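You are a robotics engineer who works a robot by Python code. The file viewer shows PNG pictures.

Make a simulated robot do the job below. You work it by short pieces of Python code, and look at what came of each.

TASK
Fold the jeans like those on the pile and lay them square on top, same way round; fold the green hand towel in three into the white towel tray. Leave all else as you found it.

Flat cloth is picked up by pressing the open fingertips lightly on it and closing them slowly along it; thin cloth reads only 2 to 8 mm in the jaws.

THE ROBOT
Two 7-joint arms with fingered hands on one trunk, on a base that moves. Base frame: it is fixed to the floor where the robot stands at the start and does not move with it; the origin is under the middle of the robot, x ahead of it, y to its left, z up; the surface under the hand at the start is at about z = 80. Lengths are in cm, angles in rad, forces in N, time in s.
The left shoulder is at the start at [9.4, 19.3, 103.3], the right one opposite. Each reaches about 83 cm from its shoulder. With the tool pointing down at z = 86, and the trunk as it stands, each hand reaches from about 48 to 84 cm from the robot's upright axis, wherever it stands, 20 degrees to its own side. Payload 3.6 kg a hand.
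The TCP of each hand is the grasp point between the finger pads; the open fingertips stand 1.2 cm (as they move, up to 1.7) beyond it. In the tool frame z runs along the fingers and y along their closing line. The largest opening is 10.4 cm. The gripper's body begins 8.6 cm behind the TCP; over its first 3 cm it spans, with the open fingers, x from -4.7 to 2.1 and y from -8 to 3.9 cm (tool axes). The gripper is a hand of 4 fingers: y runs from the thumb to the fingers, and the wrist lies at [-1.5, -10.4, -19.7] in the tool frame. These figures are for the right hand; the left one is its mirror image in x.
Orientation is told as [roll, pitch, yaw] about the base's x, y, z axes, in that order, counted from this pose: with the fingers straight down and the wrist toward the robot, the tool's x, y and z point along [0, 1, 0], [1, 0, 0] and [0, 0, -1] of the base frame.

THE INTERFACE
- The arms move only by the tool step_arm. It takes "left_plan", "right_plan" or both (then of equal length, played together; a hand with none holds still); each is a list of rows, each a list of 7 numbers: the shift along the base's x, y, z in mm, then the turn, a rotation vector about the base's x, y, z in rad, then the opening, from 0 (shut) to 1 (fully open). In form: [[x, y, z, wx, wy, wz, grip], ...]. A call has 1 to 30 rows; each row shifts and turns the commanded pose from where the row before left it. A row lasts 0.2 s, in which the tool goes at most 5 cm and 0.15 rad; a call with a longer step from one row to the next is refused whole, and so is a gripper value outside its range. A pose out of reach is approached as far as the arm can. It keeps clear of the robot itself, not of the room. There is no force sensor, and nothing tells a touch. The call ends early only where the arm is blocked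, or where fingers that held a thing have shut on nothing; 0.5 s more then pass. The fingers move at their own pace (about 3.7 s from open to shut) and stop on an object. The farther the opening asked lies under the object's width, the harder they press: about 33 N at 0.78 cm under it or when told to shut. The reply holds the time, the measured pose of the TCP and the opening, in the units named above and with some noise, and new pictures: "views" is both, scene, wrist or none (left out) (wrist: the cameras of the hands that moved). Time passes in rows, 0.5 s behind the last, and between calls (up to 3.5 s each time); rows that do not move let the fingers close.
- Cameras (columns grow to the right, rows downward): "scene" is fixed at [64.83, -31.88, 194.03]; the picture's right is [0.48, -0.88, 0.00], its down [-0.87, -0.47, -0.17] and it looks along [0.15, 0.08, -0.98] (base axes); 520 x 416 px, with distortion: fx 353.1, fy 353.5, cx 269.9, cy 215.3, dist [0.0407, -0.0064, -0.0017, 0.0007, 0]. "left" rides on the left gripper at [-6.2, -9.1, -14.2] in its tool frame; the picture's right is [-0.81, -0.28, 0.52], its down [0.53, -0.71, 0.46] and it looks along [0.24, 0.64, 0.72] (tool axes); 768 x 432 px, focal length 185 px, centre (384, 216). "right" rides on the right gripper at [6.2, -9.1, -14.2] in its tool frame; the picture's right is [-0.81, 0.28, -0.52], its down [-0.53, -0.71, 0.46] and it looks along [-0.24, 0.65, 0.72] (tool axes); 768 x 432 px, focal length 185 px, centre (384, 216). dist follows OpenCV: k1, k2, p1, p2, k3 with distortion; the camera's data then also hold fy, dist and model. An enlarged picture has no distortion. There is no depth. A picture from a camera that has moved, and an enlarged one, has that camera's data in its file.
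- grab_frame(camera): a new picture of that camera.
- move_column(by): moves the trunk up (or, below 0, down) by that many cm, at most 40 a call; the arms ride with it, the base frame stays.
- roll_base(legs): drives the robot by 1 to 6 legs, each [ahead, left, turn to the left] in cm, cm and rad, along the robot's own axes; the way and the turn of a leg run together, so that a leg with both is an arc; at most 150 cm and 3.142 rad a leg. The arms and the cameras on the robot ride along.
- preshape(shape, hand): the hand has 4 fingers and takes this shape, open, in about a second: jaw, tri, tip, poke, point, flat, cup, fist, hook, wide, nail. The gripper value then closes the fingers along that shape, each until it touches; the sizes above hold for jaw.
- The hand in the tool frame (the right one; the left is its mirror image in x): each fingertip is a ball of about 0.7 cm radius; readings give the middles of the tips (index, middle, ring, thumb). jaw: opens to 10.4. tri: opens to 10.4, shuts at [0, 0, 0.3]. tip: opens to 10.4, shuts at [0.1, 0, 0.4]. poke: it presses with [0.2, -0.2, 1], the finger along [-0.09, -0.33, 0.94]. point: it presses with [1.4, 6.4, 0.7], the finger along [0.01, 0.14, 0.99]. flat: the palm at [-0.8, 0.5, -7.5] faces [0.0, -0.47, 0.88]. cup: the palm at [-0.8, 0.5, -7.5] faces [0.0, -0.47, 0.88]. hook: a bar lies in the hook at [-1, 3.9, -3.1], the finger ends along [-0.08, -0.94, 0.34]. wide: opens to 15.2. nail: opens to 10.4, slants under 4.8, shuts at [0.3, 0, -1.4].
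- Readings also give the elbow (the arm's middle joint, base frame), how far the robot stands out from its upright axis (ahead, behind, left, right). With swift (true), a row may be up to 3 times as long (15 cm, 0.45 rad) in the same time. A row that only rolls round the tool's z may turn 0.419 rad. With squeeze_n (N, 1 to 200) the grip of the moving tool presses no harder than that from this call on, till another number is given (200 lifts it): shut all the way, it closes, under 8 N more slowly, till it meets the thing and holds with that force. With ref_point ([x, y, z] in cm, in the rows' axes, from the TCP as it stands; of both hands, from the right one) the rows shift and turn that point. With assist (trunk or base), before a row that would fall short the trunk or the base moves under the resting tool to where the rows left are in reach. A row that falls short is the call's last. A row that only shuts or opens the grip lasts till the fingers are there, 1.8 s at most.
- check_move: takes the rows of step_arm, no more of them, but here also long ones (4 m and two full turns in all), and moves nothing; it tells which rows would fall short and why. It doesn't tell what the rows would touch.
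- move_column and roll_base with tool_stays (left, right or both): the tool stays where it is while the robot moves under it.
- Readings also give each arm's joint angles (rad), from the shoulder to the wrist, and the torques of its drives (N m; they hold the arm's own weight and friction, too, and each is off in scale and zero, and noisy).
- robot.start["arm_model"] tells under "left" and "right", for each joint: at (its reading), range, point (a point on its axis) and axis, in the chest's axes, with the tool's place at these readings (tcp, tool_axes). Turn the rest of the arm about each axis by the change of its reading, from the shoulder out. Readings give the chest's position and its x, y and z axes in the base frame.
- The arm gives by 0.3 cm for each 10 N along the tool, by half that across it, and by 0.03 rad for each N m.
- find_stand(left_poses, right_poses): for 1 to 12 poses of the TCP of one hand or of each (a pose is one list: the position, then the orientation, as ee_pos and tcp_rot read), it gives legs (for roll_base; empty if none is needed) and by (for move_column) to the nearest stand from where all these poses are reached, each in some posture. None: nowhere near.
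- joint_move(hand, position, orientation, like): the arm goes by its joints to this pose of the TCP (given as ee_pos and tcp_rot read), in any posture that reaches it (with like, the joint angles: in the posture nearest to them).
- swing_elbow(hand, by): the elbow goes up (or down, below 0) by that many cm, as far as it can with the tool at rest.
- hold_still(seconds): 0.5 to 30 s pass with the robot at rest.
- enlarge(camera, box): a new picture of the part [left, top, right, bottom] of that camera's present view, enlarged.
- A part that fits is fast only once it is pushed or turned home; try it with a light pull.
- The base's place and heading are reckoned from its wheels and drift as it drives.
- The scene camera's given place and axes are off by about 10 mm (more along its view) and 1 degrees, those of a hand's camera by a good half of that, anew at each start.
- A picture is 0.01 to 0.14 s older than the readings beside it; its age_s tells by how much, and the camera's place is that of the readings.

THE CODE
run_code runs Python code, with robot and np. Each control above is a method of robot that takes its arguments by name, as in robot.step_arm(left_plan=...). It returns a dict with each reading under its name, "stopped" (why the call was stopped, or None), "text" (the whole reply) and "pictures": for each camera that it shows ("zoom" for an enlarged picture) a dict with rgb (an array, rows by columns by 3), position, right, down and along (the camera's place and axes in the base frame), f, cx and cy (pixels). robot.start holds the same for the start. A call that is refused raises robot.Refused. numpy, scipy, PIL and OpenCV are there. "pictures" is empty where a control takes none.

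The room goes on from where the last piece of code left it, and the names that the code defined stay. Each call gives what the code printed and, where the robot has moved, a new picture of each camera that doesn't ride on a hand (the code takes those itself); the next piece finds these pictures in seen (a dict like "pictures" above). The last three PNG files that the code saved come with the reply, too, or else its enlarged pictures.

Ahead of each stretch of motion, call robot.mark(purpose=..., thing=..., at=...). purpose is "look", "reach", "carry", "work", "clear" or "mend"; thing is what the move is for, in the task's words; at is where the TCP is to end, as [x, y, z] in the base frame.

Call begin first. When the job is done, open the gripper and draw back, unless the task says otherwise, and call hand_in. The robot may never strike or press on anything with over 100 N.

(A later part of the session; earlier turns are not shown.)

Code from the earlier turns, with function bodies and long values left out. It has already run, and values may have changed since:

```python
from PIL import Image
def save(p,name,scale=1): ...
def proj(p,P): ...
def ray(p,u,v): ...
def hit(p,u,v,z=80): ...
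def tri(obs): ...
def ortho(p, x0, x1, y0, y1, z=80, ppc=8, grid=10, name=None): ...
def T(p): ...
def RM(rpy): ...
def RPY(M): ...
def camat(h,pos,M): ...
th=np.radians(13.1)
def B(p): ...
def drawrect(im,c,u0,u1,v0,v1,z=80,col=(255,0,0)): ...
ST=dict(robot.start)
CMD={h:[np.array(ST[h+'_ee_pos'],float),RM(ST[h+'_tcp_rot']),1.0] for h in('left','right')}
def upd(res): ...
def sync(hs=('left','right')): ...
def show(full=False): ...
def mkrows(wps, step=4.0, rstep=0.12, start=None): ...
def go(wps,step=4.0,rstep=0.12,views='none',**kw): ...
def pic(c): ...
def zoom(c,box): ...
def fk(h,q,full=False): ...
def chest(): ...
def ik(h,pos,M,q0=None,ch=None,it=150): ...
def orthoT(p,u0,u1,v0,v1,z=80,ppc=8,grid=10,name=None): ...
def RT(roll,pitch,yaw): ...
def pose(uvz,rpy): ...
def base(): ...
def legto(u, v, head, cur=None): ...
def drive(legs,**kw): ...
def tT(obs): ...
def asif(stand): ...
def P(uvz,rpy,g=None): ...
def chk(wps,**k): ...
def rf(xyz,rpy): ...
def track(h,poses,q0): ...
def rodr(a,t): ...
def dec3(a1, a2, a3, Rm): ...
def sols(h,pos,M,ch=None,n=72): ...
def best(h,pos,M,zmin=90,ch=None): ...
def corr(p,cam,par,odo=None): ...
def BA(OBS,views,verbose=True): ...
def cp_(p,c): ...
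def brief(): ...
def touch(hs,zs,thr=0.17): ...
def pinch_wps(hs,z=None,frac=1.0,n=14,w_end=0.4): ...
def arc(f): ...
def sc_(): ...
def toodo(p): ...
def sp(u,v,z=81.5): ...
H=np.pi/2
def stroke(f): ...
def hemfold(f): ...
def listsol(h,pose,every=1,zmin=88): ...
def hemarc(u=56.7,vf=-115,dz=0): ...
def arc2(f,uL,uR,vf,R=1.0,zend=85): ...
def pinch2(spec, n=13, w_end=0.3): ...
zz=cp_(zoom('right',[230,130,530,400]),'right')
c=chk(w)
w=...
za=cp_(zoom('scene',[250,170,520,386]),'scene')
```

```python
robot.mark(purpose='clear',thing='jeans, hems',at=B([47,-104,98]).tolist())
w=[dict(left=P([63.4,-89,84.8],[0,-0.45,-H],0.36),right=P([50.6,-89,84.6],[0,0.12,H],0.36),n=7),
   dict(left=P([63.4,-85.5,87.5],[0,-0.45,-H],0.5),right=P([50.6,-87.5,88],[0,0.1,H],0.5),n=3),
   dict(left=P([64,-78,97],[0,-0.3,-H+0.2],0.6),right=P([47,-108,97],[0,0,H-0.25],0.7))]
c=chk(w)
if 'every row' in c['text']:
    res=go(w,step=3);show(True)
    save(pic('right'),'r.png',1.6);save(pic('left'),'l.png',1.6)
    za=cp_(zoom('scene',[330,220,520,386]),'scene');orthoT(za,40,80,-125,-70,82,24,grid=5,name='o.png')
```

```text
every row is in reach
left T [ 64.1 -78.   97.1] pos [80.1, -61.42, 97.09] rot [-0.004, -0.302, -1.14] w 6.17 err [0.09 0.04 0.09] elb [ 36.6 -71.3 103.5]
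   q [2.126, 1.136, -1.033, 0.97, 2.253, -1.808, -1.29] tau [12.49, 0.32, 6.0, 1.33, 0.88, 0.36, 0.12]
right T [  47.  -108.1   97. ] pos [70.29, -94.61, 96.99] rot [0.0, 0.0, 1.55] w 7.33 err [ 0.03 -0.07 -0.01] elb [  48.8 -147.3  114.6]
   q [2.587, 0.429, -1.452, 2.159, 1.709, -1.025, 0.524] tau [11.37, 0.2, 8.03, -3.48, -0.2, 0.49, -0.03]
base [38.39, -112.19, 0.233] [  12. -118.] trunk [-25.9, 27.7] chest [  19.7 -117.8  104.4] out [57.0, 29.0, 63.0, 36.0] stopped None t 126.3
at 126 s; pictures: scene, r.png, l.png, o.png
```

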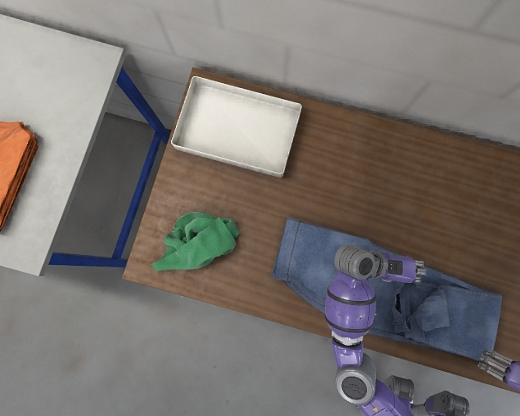

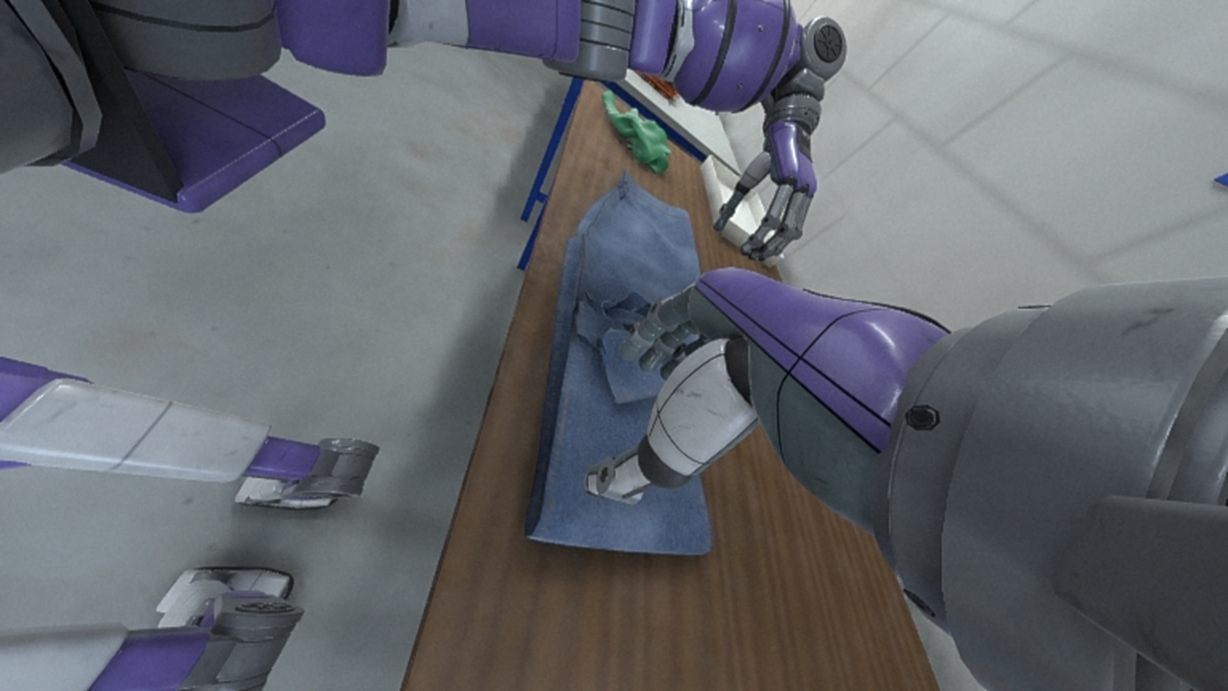

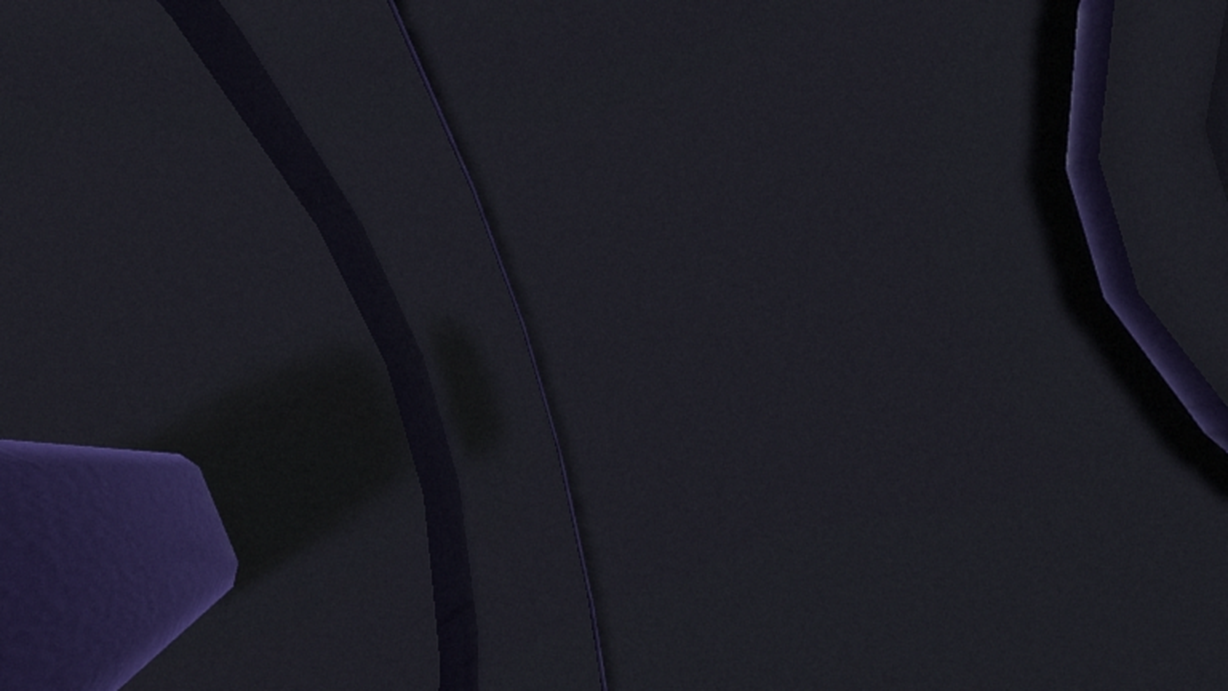

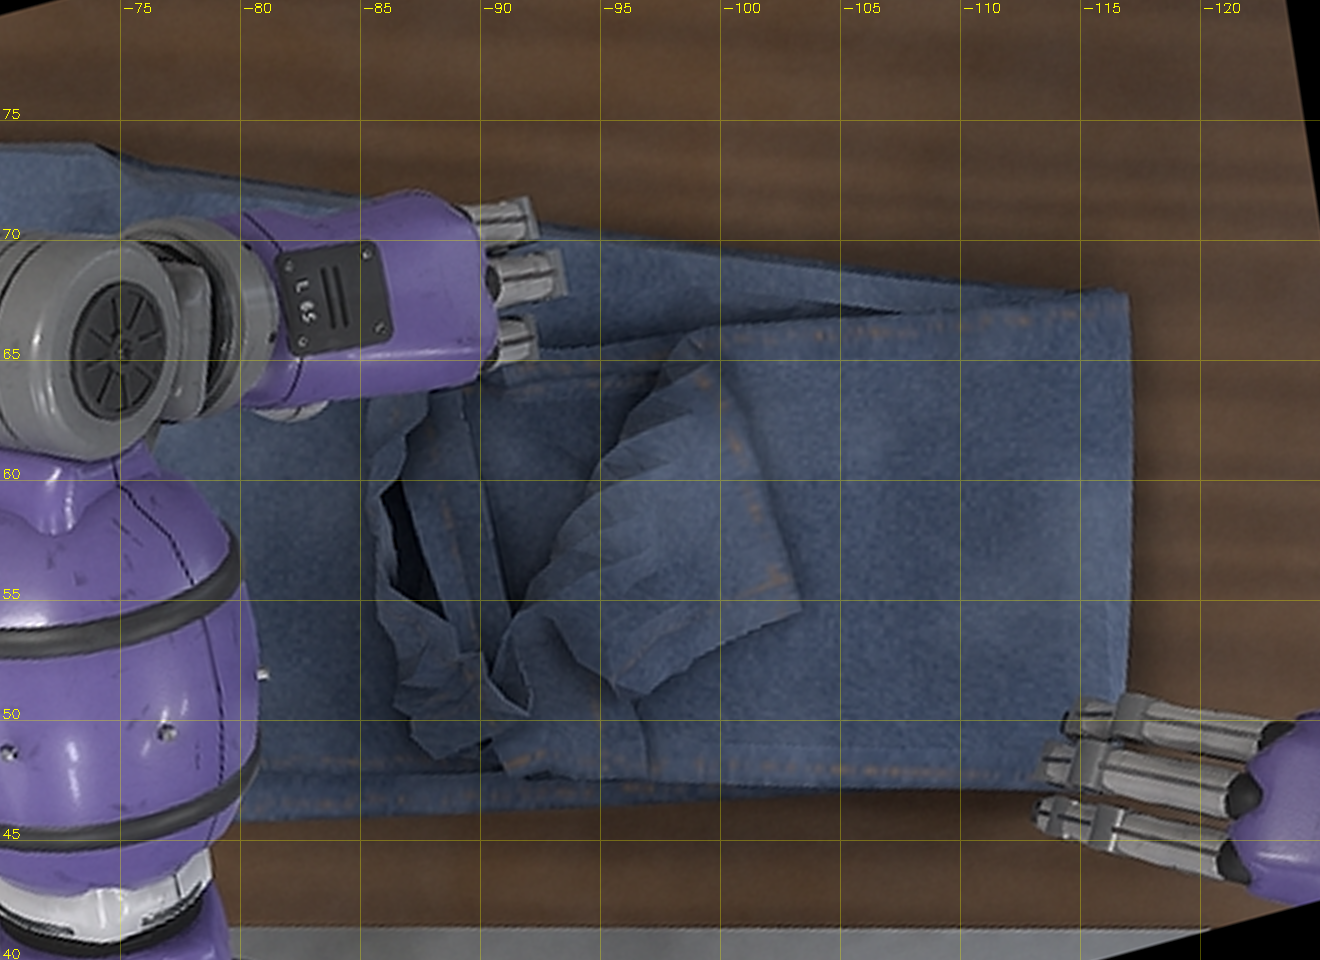

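```python
rr=cp_(pic('right'),'right')
print('fold corners odo',T(hit(rr,527/1.6,537/1.6,81)),T(hit(rr,711/1.6,551/1.6,81)),'flap corner',T(hit(rr,615/1.6,404/1.6,82.3)))
w=[dict(left=P([56,-96,91],[0,0.15,-H],1.0),right=P([42,-126,98],[0,0,1.0],0.7)),dict(left=P([53.3,-98,84.35],[0,0.25,-H],1.0),step=2.5)]
w2=[dict(left=P([58.5,-88.3,84.4],[0,0.25,-H])),dict(left=P([63.2,-77.5,84.4],[0,0.25,-H])),dict(left=P([64,-74,93],[0,0.1,-H+0.1]),step=3)]
c=chk(w+w2)
if 'every row' in c['text']:
    robot.mark(purpose='mend',thing='jeans, turned-back hem corner',at=B([63.2,-77.5,84.4]).tolist())
    res=go(w,step=3.5);brief()
    save(zoom('right',[250,60,520,330]),'r.png',1.6);save(zoom('left',[240,130,540,400]),'l.png',1.6)
```

```text
fold corners odo [  47.6 -114.9   81. ] [  69.5 -114.9   81. ] flap corner [  54.7 -101.1   82.3]
right hand would fall short: row 1, 2, 3, 4, 5, 6, 7, 8, 9, 10 (row 1: joint 4 at its end (1 is at the shoulder); short by 5.1 cm and 0.087 rad; the last pose is in reach with the trunk moved by -5.0 cm; with assist the robot looks for a place from which the rows are in reach)
at 126 s; pictures: scene
```

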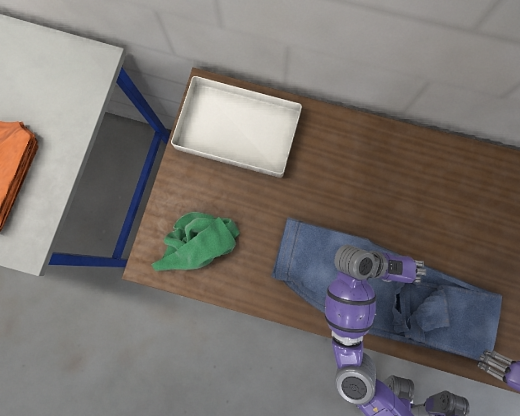

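```python
w=[dict(left=P([56,-96,91],[0,0.15,-H],1.0),right=P([52,-128,97],[0,-0.1,1.35],0.7)),dict(left=P([53.3,-98.3,84.35],[0,0.25,-H],1.0),step=2.5)]
c=chk(w+w2)
if 'every row' in c['text']:
    robot.mark(purpose='mend',thing='jeans, turned-back hem corner',at=B([63.2,-77.5,84.4]).tolist())
    res=go(w,step=3.5);brief()
    save(zoom('right',[200,60,500,330]),'r.png',1.6);save(zoom('left',[240,130,540,400]),'l.png',1.6)
```

```text
every row is in reach
l z 84.37 cmd 84.35 w 10.18 tau [10.7  0.6  8.3 -1.4  0.4  0.6  0. ] tips z [ 0.26  0.44 -0.03  0.15] | r z 96.94 cmd 97.00 w 7.33 tau [ 9.6 -2.2  7.5 -2.5  0.2  0.7  0. ] tips z [0.38 0.29 0.09 0.27]
at 129 s; pictures: scene, r.png, l.png
```

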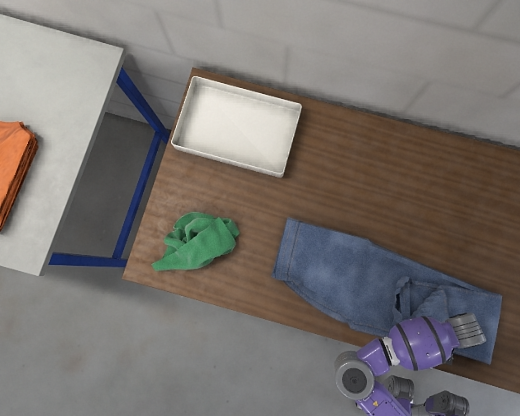

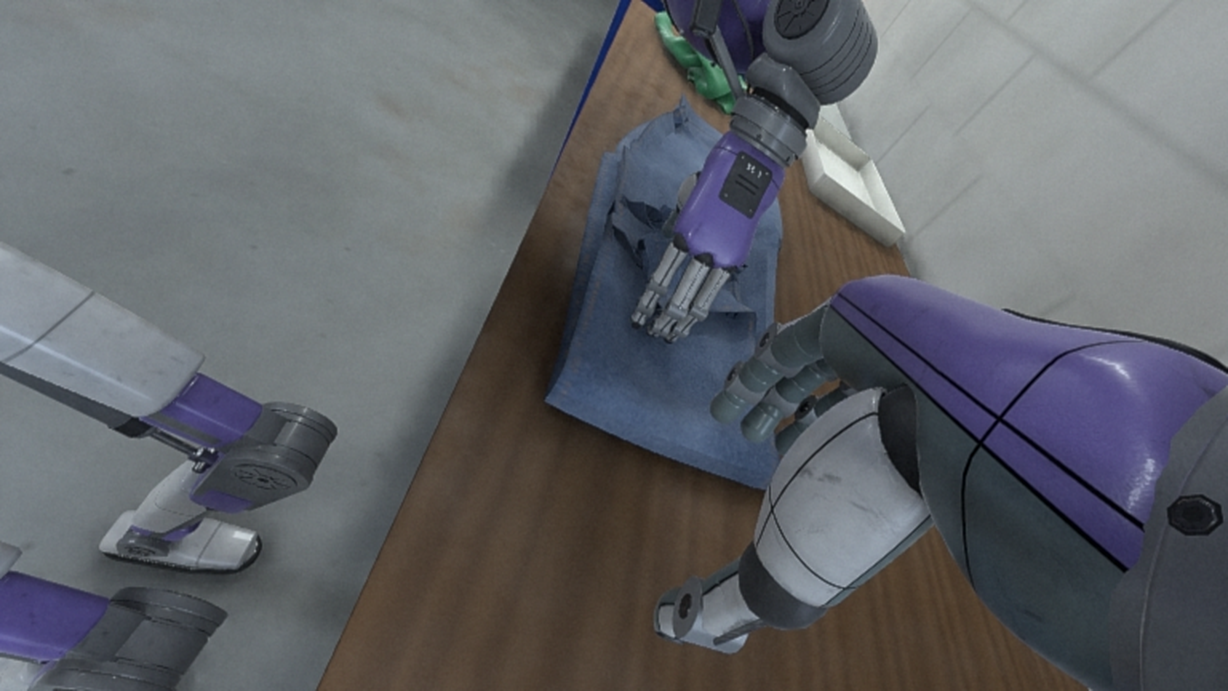

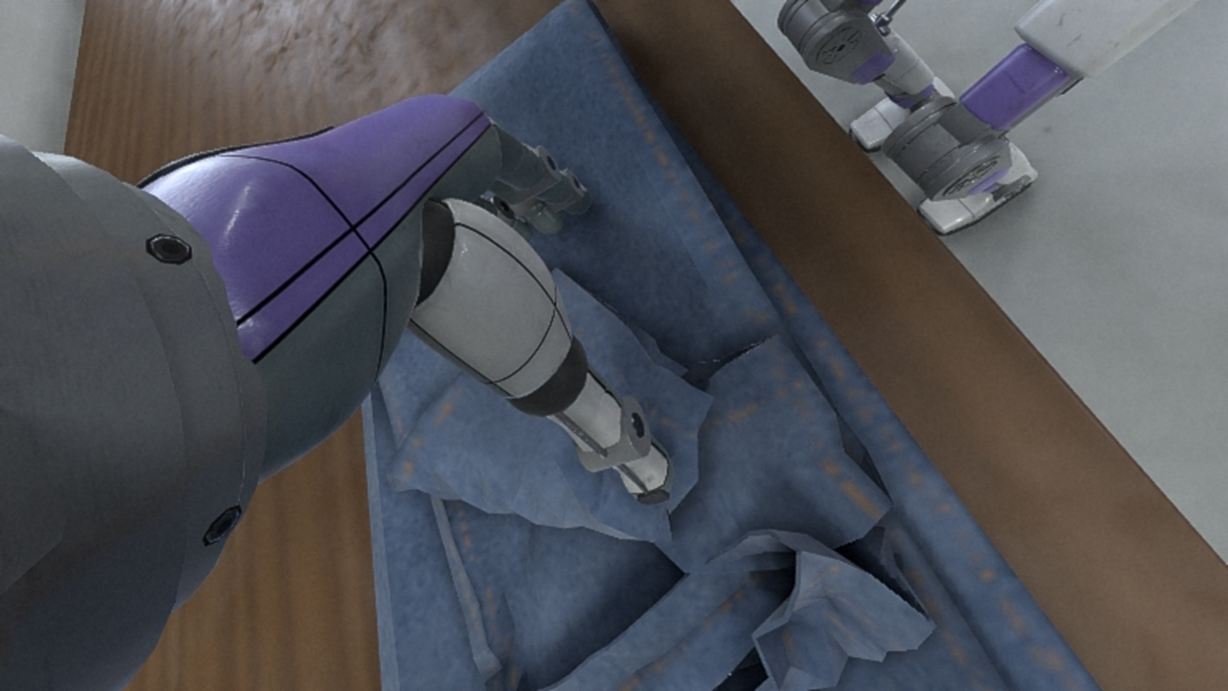

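```python
w2=[dict(left=P([53.6,-97.5,84.1],[0,0.25,-H])),dict(left=P([58,-88.3,84.2],[0,0.25,-H])),dict(left=P([61.8,-77.5,84.2],[0,0.25,-H])),dict(left=P([64,-68,94],[0,0.1,-H+0.25]),step=3)]
res=go(w2,step=1.4);brief()
save(zoom('right',[280,70,460,250]),'r.png',1.6)
za=cp_(zoom('scene',[330,220,520,386]),'scene');orthoT(za,40,80,-125,-70,82,24,grid=5,name='o.png')
```

```text
l z 94.09 cmd 94.00 w 10.18 tau [13.  -0.8  4.   2.1  0.5  0.1  0.1] tips z [ 0.26  0.33 -0.03  0.15] | r z 96.94 cmd 97.00 w 7.33 tau [ 9.3 -1.8  7.5 -2.6  0.3  0.7  0. ] tips z [0.38 0.29 0.09 0.27]
at 134 s; pictures: scene, r.png, o.png
```

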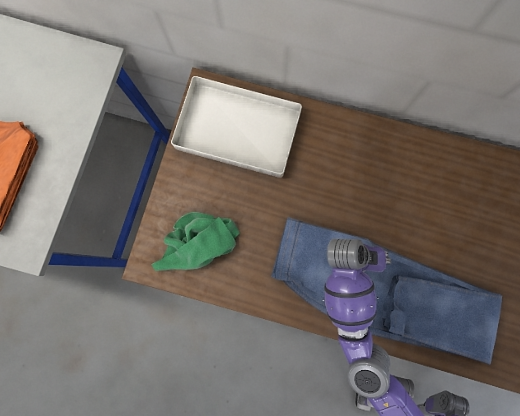

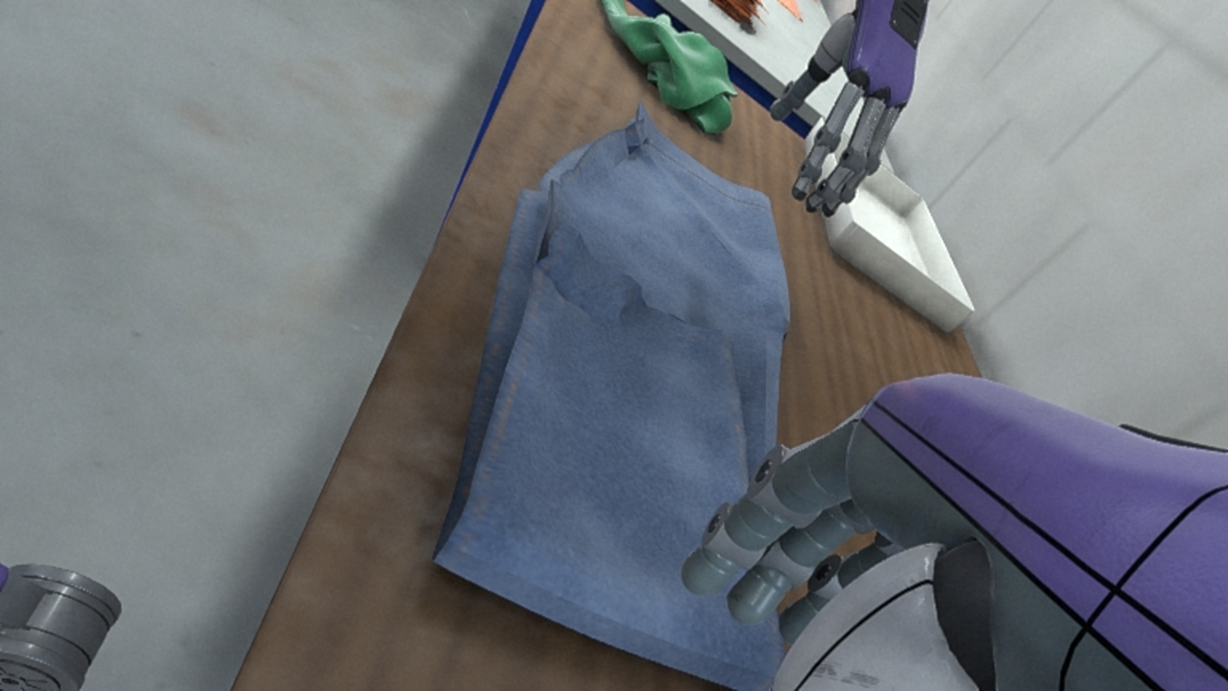

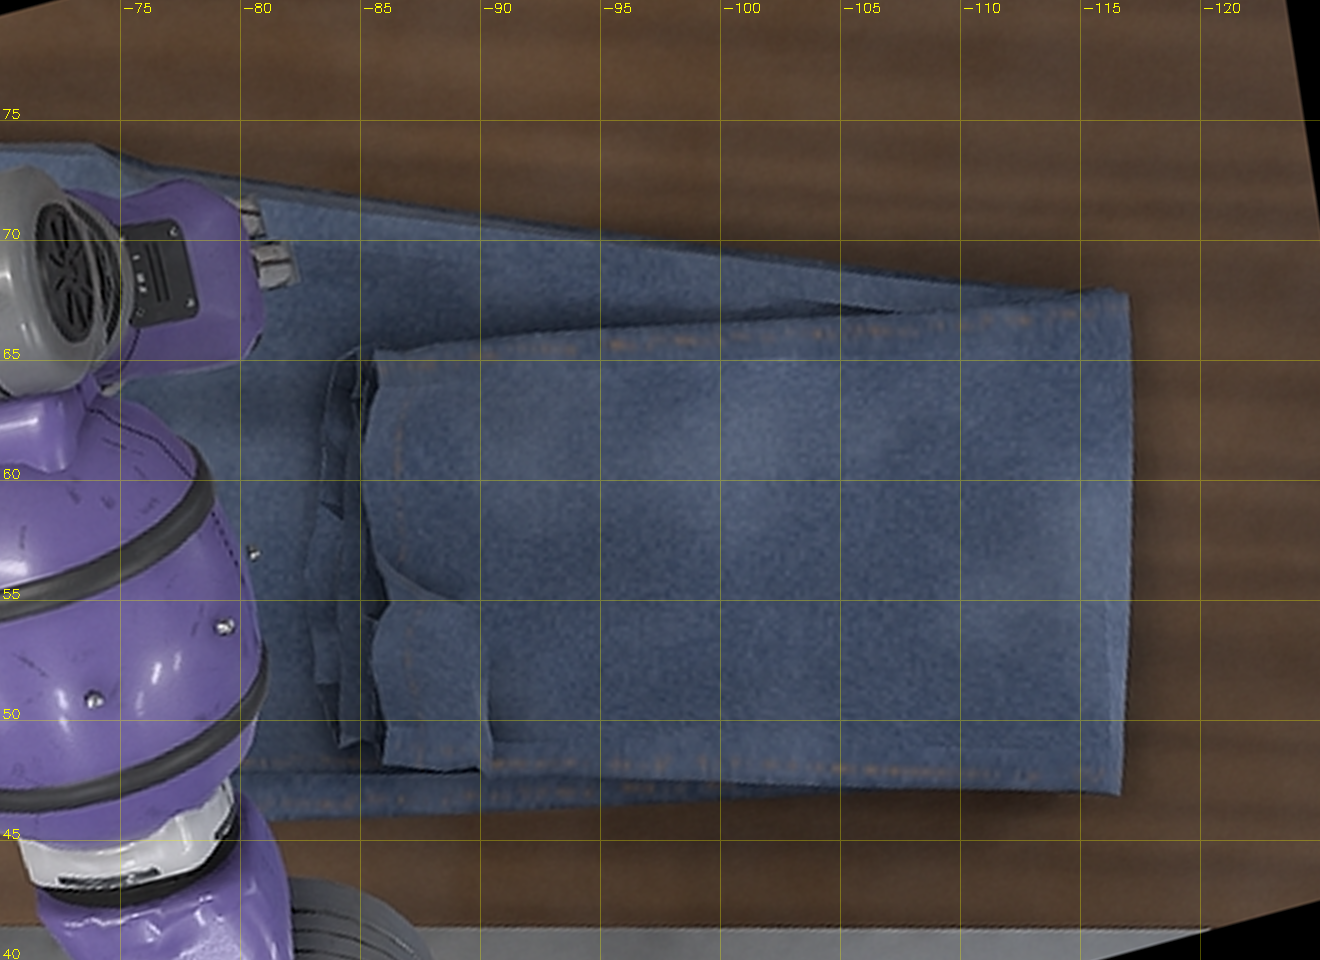

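```python
def arcW(f,uL=57,uR=72,v0=-51,v1=-109.5,zend=86):
    c=(v0+v1)/2;R=abs(v1-v0)/2
    pts=[(0.96,88,0,0),(0.77,96.5,-0.1,-0.1),(0.4,103.5,-0.2,-0.22),(0,106,-0.25,-0.3),(-0.4,103.5,-0.15,-0.35),(-0.76,96.5,0,-0.4),(-0.94,90,0.08,-0.45),(-1,zend,0.12,-0.45)]
    return [dict(left=f([uL,c+k*R,z],[0,pl,-H]),right=f([uR,c+k*R,z],[0,pr,H])) for k,z,pl,pr in pts]
for S in [(21,-76),(22,-75),(20,-74)]:
    f=asif(S);print(S)
    w=[dict(left=f([60,-38,92],[0,0,-H]),right=f([69,-66,93],[0,0,H])),dict(left=f([57,-49.3,86],[0,0,-H]),right=f([72,-49.3,86],[0,0,H])),dict(left=f([57,-49.3,81.2],[0,0,-H]),right=f([72,-49.3,81.2],[0,0,H]))]+arcW(f)
    chk(w)
```

```text
(21, -76)
left hand would fall short: row 11 (row 11: the arm would meet the robot's body; short by 3.7 cm and 0.035 rad; no clear posture reaches the last pose from here; it does with the base -7.1 cm ahead and -7.1 to the left and the trunk moved by 15.0; it does with the tool turned by [-0.279, -0.436, -0.052] rad about the base axes; with assist the robot looks for a place from which the rows are in reach)
(22, -75)
left hand would fall short: row 10, 11 (row 10: the arm would meet the robot's body; short by 0.5 cm and 0.0 rad; no clear posture reaches the last pose from here; it does with the base -7.1 cm ahead and -7.1 to the left and the trunk moved by 15.0; it does with the tool turned by [-0.279, -0.436, -0.052] rad about the base axes; with assist the robot looks for a place from which the rows are in reach)
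(20, -74)
left hand would fall short: row 10, 11 (row 10: the arm would meet the robot's body; short by 2.0 cm and 0.017 rad; no clear posture reaches the last pose from here; it does with the base 0.0 cm ahead and -10.0 to the left and the trunk moved by 15.0; with assist the robot looks for a place from which the rows are in reach)
at 134 s; pictures: scene
```

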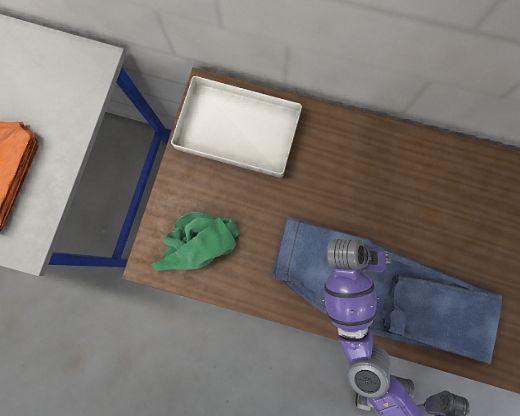

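```python
def arcW(f,uL=57,uR=72,v0=-51,v1=-109.5,zend=86,pe=0.0):
    c=(v0+v1)/2;R=abs(v1-v0)/2
    pts=[(0.96,88,0,0),(0.77,96.5,-0.1,-0.1),(0.4,103.5,-0.2,-0.22),(0,106,-0.25,-0.3),(-0.4,103.5,-0.2,-0.35),(-0.76,96.5,pe-0.08,-0.4),(-0.94,90,pe-0.03,-0.45),(-1,zend,pe,-0.45)]
    return [dict(left=f([uL,c+k*R,z],[0,pl,-H]),right=f([uR,c+k*R,z],[0,pr,H])) for k,z,pl,pr in pts]
for S,pe in [((21,-79),0.0),((21,-78),-0.12),((22,-80),0.1),((20,-77),-0.15)]:
    f=asif(S);print(S,pe)
    w=[dict(left=f([60,-38,92],[0,0,-H]),right=f([69,-66,93],[0,0,H])),dict(left=f([57,-49.3,86],[0,0,-H]),right=f([72,-49.3,86],[0,0,H])),dict(left=f([57,-49.3,81.2],[0,0,-H]),right=f([72,-49.3,81.2],[0,0,H]))]+arcW(f,pe=pe,v1=-110.5)
    chk(w)
```

```text
(21, -79) 0.0
every row is in reach
(21, -78) -0.12
every row is in reach
(22, -80) 0.1
right hand would fall short: row 2 (row 2: the arm would meet the robot's body; short by 0.3 cm and 0.0 rad; another posture of the arm reaches the last pose; with assist the robot looks for a place from which the rows are in reach)
(20, -77) -0.15
every row is in reach
at 134 s; pictures: scene
```

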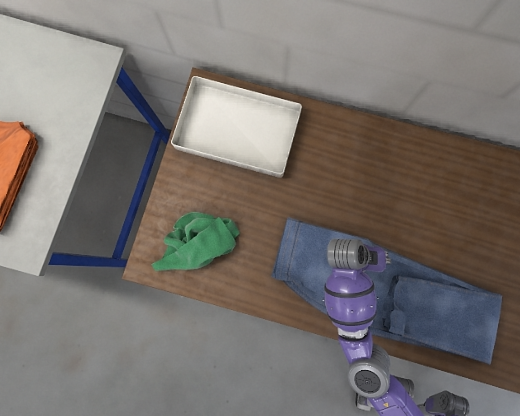

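```python
robot.mark(purpose='reach',thing='jeans, waistband corners',at=B([72,-49.3,81.2]).tolist())
res=drive([legto(20.5,-78,th)]);show()
w=[dict(left=P([60,-39,92],[0,0,-H],0.7),right=P([69,-66,93],[0,0,H],0.58)),dict(left=P([57,-49.3,87],[0,0,-H],0.52),right=P([72,-49.3,87],[0,0,H],0.52))]
c=chk(w+[dict(left=P([57,-49.3,81.2],[0,0,-H]),right=P([72,-49.3,81.2],[0,0,H]))]+arcW(P,pe=-0.1,v1=-110))
if 'row 1' not in c['text'].replace('row 10','').replace('row 11','') and 'row 2' not in c['text']:
    res=go(w,step=3.5);show(True)
    l8=pic('left');r8=pic('right')
    save(zoom('right',[230,130,530,400]),'r.png',1.6);save(zoom('left',[240,130,540,400]),'l.png',1.6)
    a=orthoT(cp_(l8,'left'),40,85,-75,-30,81,15,grid=5);b=orthoT(cp_(r8,'right'),40,85,-75,-30,81,15,grid=5)
    Image.fromarray(np.hstack([a,b])).save('o.png')
```

```text
left T [ 72.7 -28.5  94.1] pos [77.3, -11.31, 94.06] rot [0.0, 0.101, -1.098] w 10.18 err [0. 0. 0.] elb [ 48.2 -33.7 106. ]
right T [ 60.5 -88.5  97. ] pos [79.01, -72.49, 96.95] rot [0.0, -0.098, 1.576] w 7.33 err [0. 0. 0.] elb [  45.  -124.6  107.1]
base [37.85, -71.74, 0.226] [ 20.6 -78.5] trunk [-26.0, 27.6] chest [ 28.2 -78.2 104.4] out [58.0, 29.0, 64.0, 53.0] stopped None t 137.8
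every row is in reach
left T [ 57.  -49.3  87. ] pos [66.68, -35.13, 86.99] rot [-0.002, 0.002, -1.34] w 4.92 err [-0.01 -0.03 -0.01] elb [ 32.  -27.6 103.8]
   q [1.831, 1.592, -1.086, 2.093, 2.203, -1.356, -1.1] tau [6.03, 2.92, 7.79, -2.42, 0.77, 0.45, 0.09]
right T [ 72.  -49.3  87. ] pos [81.28, -31.67, 87.01] rot [0.0, 0.002, 1.798] w 5.38 err [-0.02  0.03  0.01] elb [ 58.2 -84.2 104.9]
   q [2.255, -0.339, -1.515, 0.773, 1.885, -1.059, -0.524] tau [14.64, 1.44, 6.28, 0.34, 0.27, 0.55, 0.06]
base [37.85, -71.72, 0.226] [ 20.6 -78.4] trunk [-26.0, 27.6] chest [ 28.2 -78.1 104.4] out [58.0, 29.0, 57.0, 26.0] stopped None t 140.8
at 141 s; pictures: scene, r.png, l.png, o.png
```

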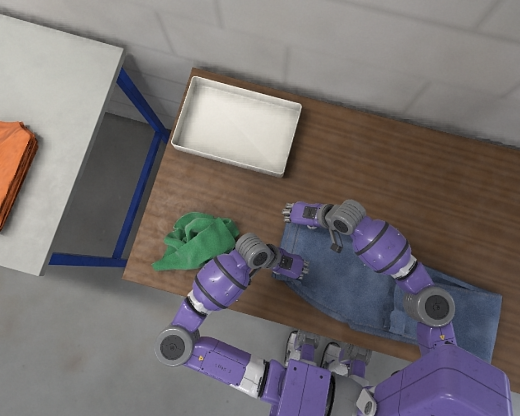

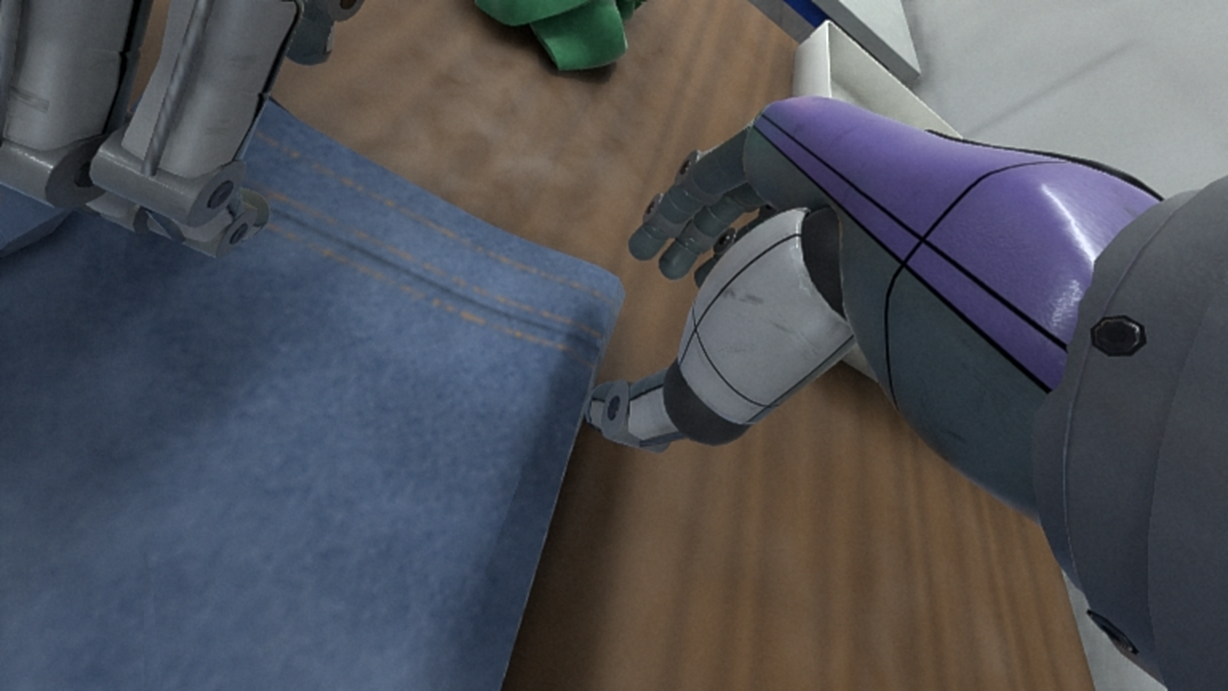

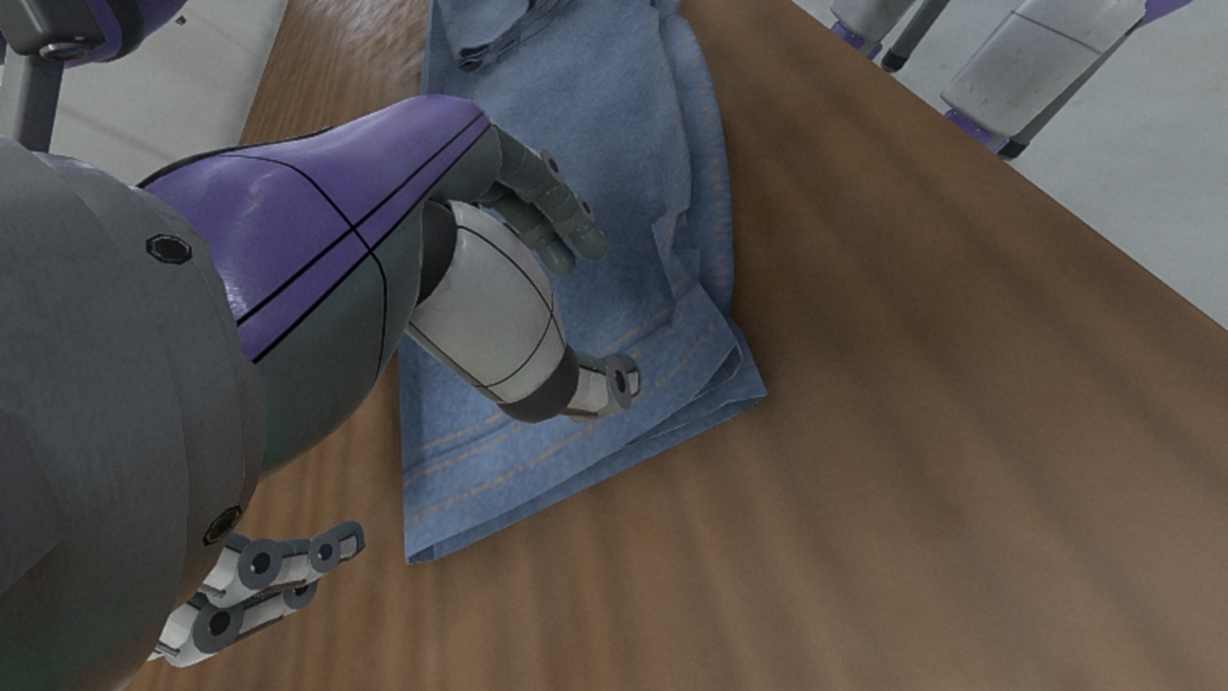

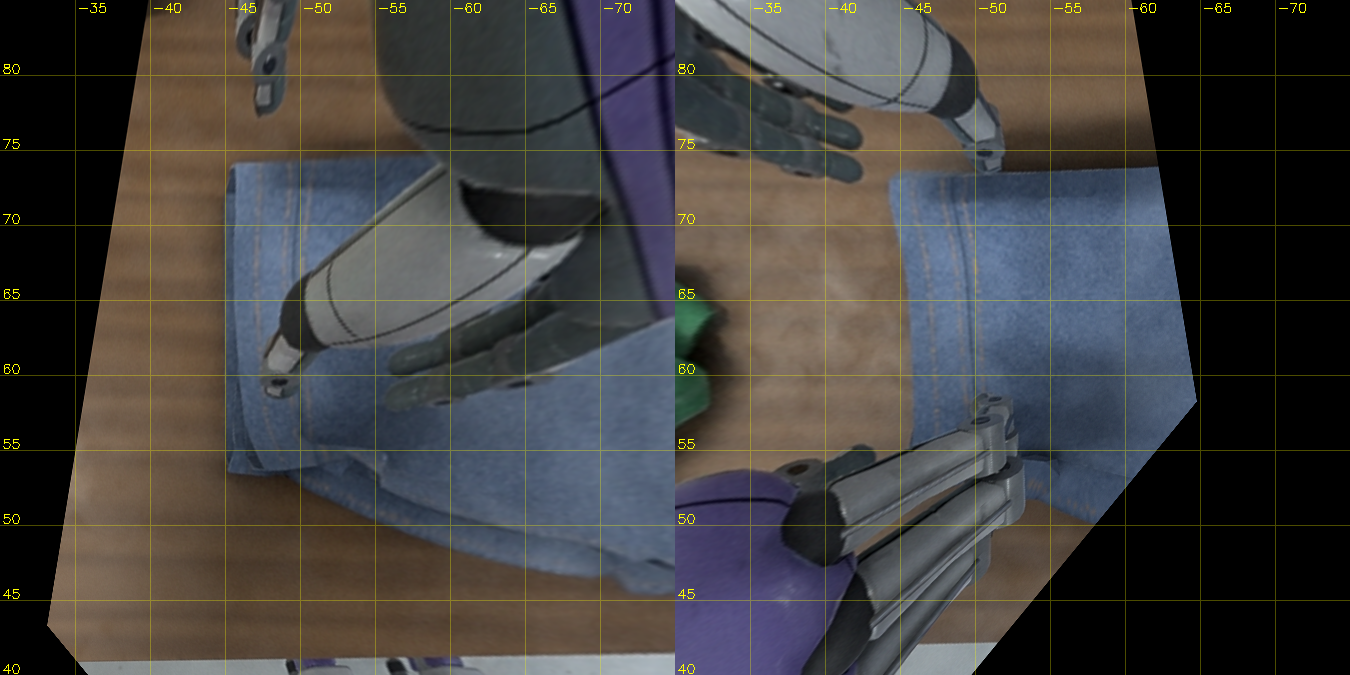

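```python
res=go([dict(left=P([55.8,-50.4,83.2],[0,0,-H],0.56),right=P([71.5,-49.9,83.6],[0,0,H],0.52),n=3),dict(left=P([55.8,-50.4,81.15],[0,0,-H]),right=P([71.5,-49.9,81.2],[0,0,H]),n=4)]);brief()
res=go(pinch2(dict(left=(81.1,-0.7),right=(81.15,0.7)),n=15));brief();print(T(CMD['left'][0]),T(CMD['right'][0]))
robot.mark(purpose='work',thing='jeans, waist folded over',at=B([64,-110,86]).tolist())
res=go([dict(left=P([55.7,-53.3,88],[0,0,-H]),right=P([71.6,-53.0,88],[0,0,H]))],step=1.6);brief()
save(zoom('right',[230,130,530,400]),'r.png',1.6);save(zoom('left',[240,130,540,400]),'l.png',1.6)
save(zoom('scene',[240,180,380,320]),'z.png',2)
```

```text
l z 81.63 cmd 81.15 w 5.74 tau [ 3.7  2.2  4.1 -0.5 -0.2  0.   0.1] tips z [0.4  0.44 0.01 0.36] | r z 81.58 cmd 81.20 w 5.38 tau [12.4 -1.1  4.1  0.1 -0.1  0.1 -0. ] tips z [0.37 0.4  0.09 0.34]
l z 81.67 cmd 81.10 w 1.14 tau [ 3.2  2.6  3.  -0.9 -0.1 -0.2  0.1] tips z [0.35 0.27 0.09 0.01] | r z 81.80 cmd 81.15 w 0.70 tau [11.6  2.2  2.5 -0.5 -0.6 -0.7 -0.1] tips z [ 0.53  0.29  0.11 -0.14]
[ 55.8 -52.3  81.1] [ 71.5 -51.7  81.2]
l z 88.10 cmd 88.00 w 0.85 tau [ 6.3  2.9  7.7 -1.9  1.  -0.2  0.2] tips z [0.39 0.32 0.08 0.01] | r z 88.08 cmd 88.00 w 0.46 tau [16.   2.4  7.9 -1.8 -0.1  0.7 -0.1] tips z [ 0.49  0.29  0.09 -0.07]
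at 149 s; pictures: scene, r.png, l.png, z.png
```

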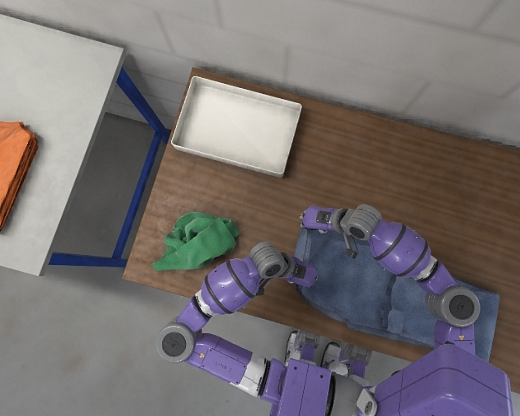

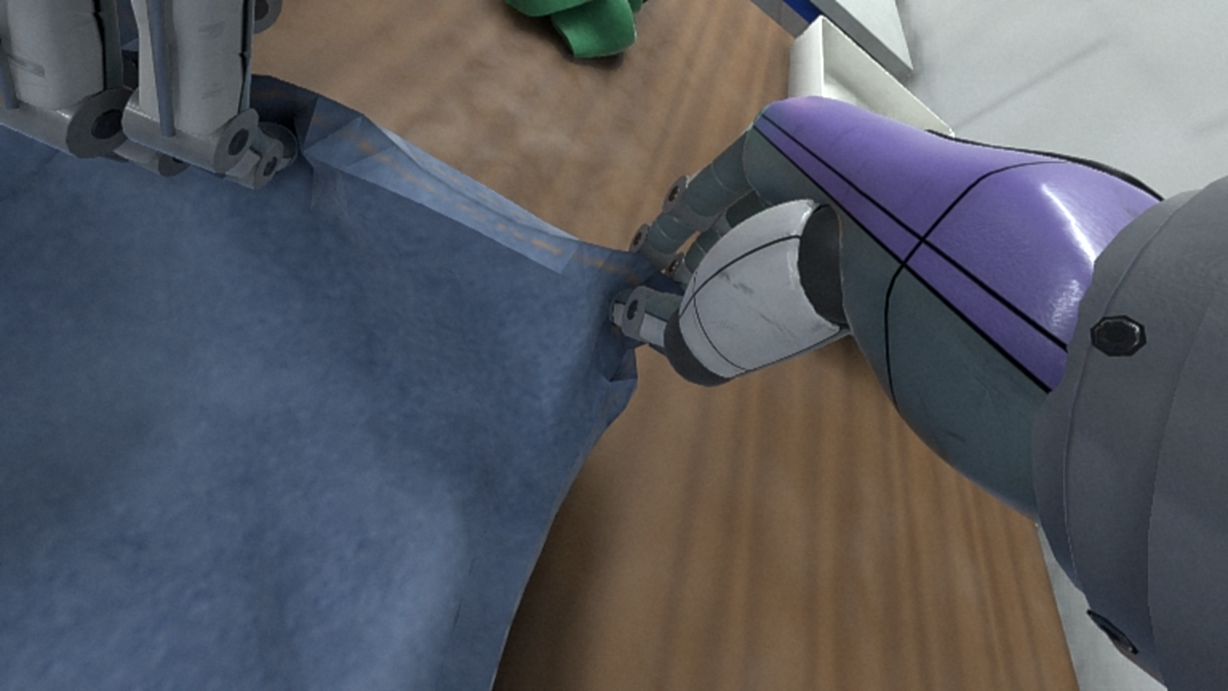

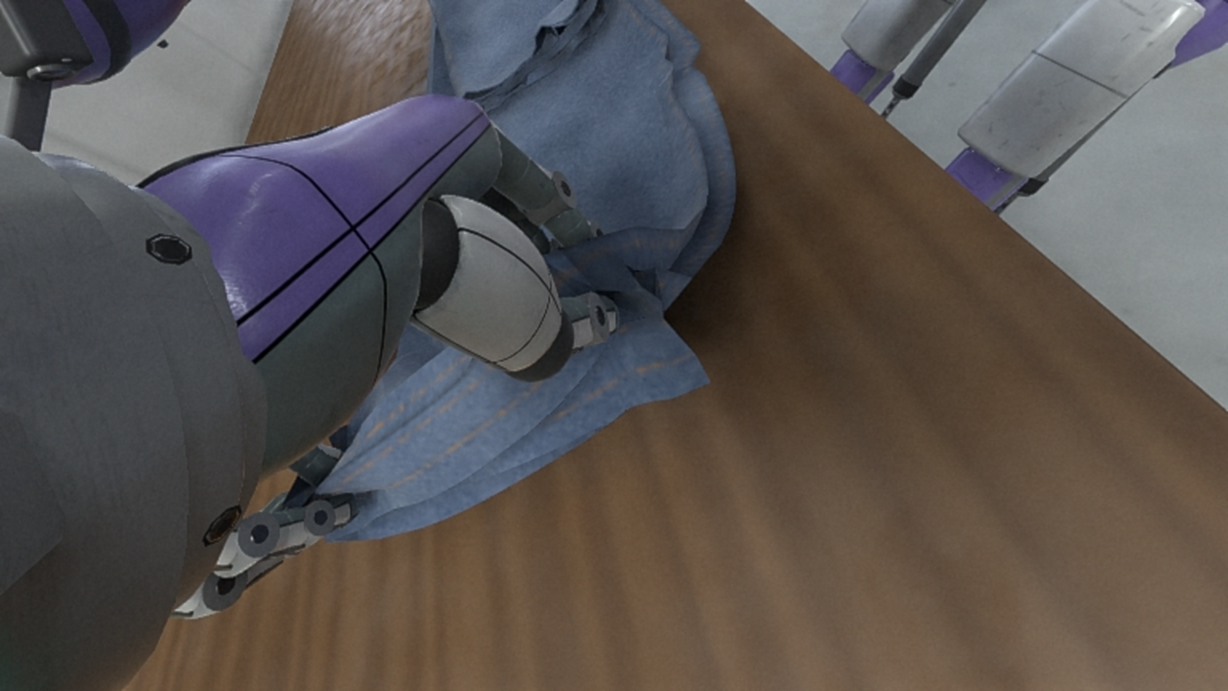

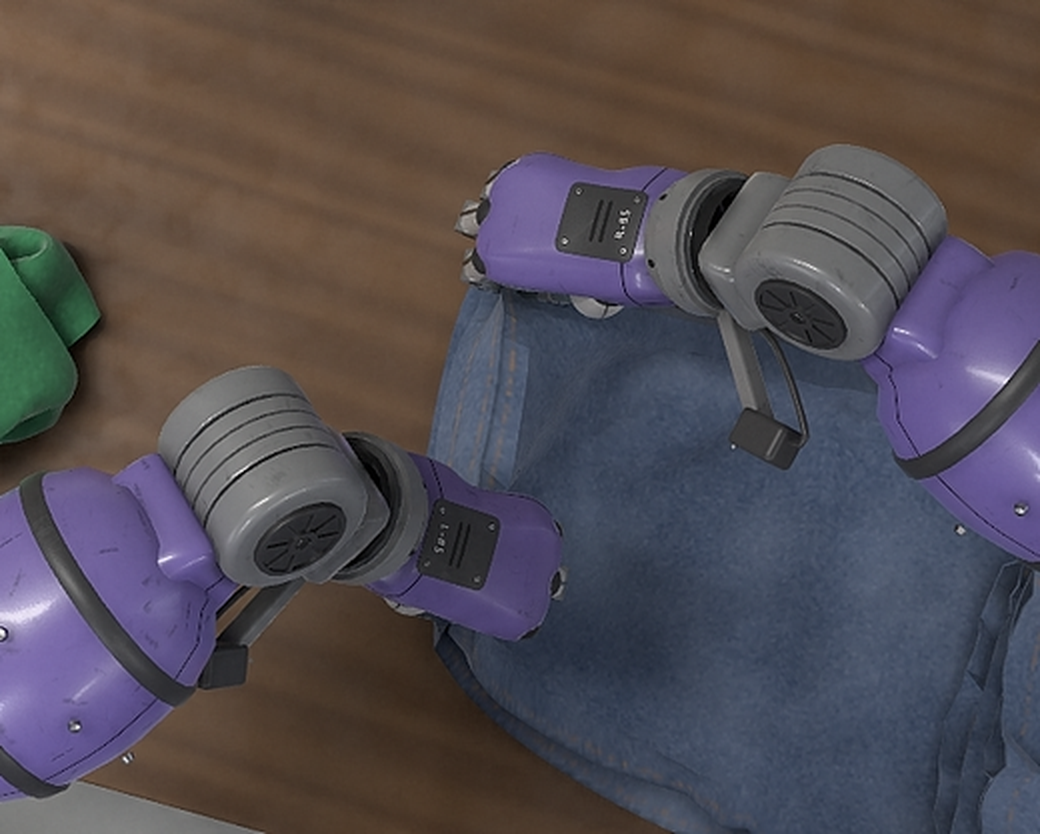

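```python
pts=[(-58.5,95.5,-0.1,-0.1),(-68,101.5,-0.2,-0.22),(-79,103.5,-0.25,-0.3),(-89,101.5,-0.2,-0.35),(-98,95.5,-0.15,-0.4),(-102.5,90,-0.08,-0.45),(-104.3,86.3,0.0,-0.45)]
w=[dict(left=P([55.8,v,z],[0,pl,-H]),right=P([71.5,v,z],[0,pr,H])) for v,z,pl,pr in pts]
c=chk(w)
if 'every row' in c['text']:
    res=go(w,step=2.5);brief();show()
    save(pic('right'),'r.png',1.6);save(pic('left'),'l.png',1.6)
    za=cp_(zoom('scene',[330,200,520,386]),'scene');orthoT(za,40,80,-125,-70,83,24,grid=5,name='o.png')
```

```text
every row is in reach
l z 86.39 cmd 86.30 w 0.55 tau [13.6 -0.5 10.9 -1.2  0.2  1.4  0.2] tips z [0.54 0.58 0.06 0.13] | r z 86.40 cmd 86.30 w 0.00 tau [12.   7.1  8.8  1.5  0.9  0.5  0. ] tips z [ 0.74 -0.19  0.1  -0.17]
left T [  55.8 -104.3   86.4] pos [77.95, -88.93, 86.39] rot [-0.005, 0.0, -1.346] w 0.55 err [-0.04  0.01  0.09] elb [ 60.3 -65.1 106.5]
right T [  71.5 -104.2   86.4] pos [93.29, -85.29, 86.4] rot [-0.003, -0.454, 1.801] w 0.0 err [0.01 0.09 0.1 ] elb [  44.2 -124.8   98.2]
base [37.85, -71.72, 0.226] [ 20.6 -78.4] trunk [-26.0, 27.6] chest [ 28.2 -78.1 104.5] out [57.0, 29.0, 26.0, 55.0] stopped None t 154.8
at 155 s; pictures: scene, r.png, l.png, o.png
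```

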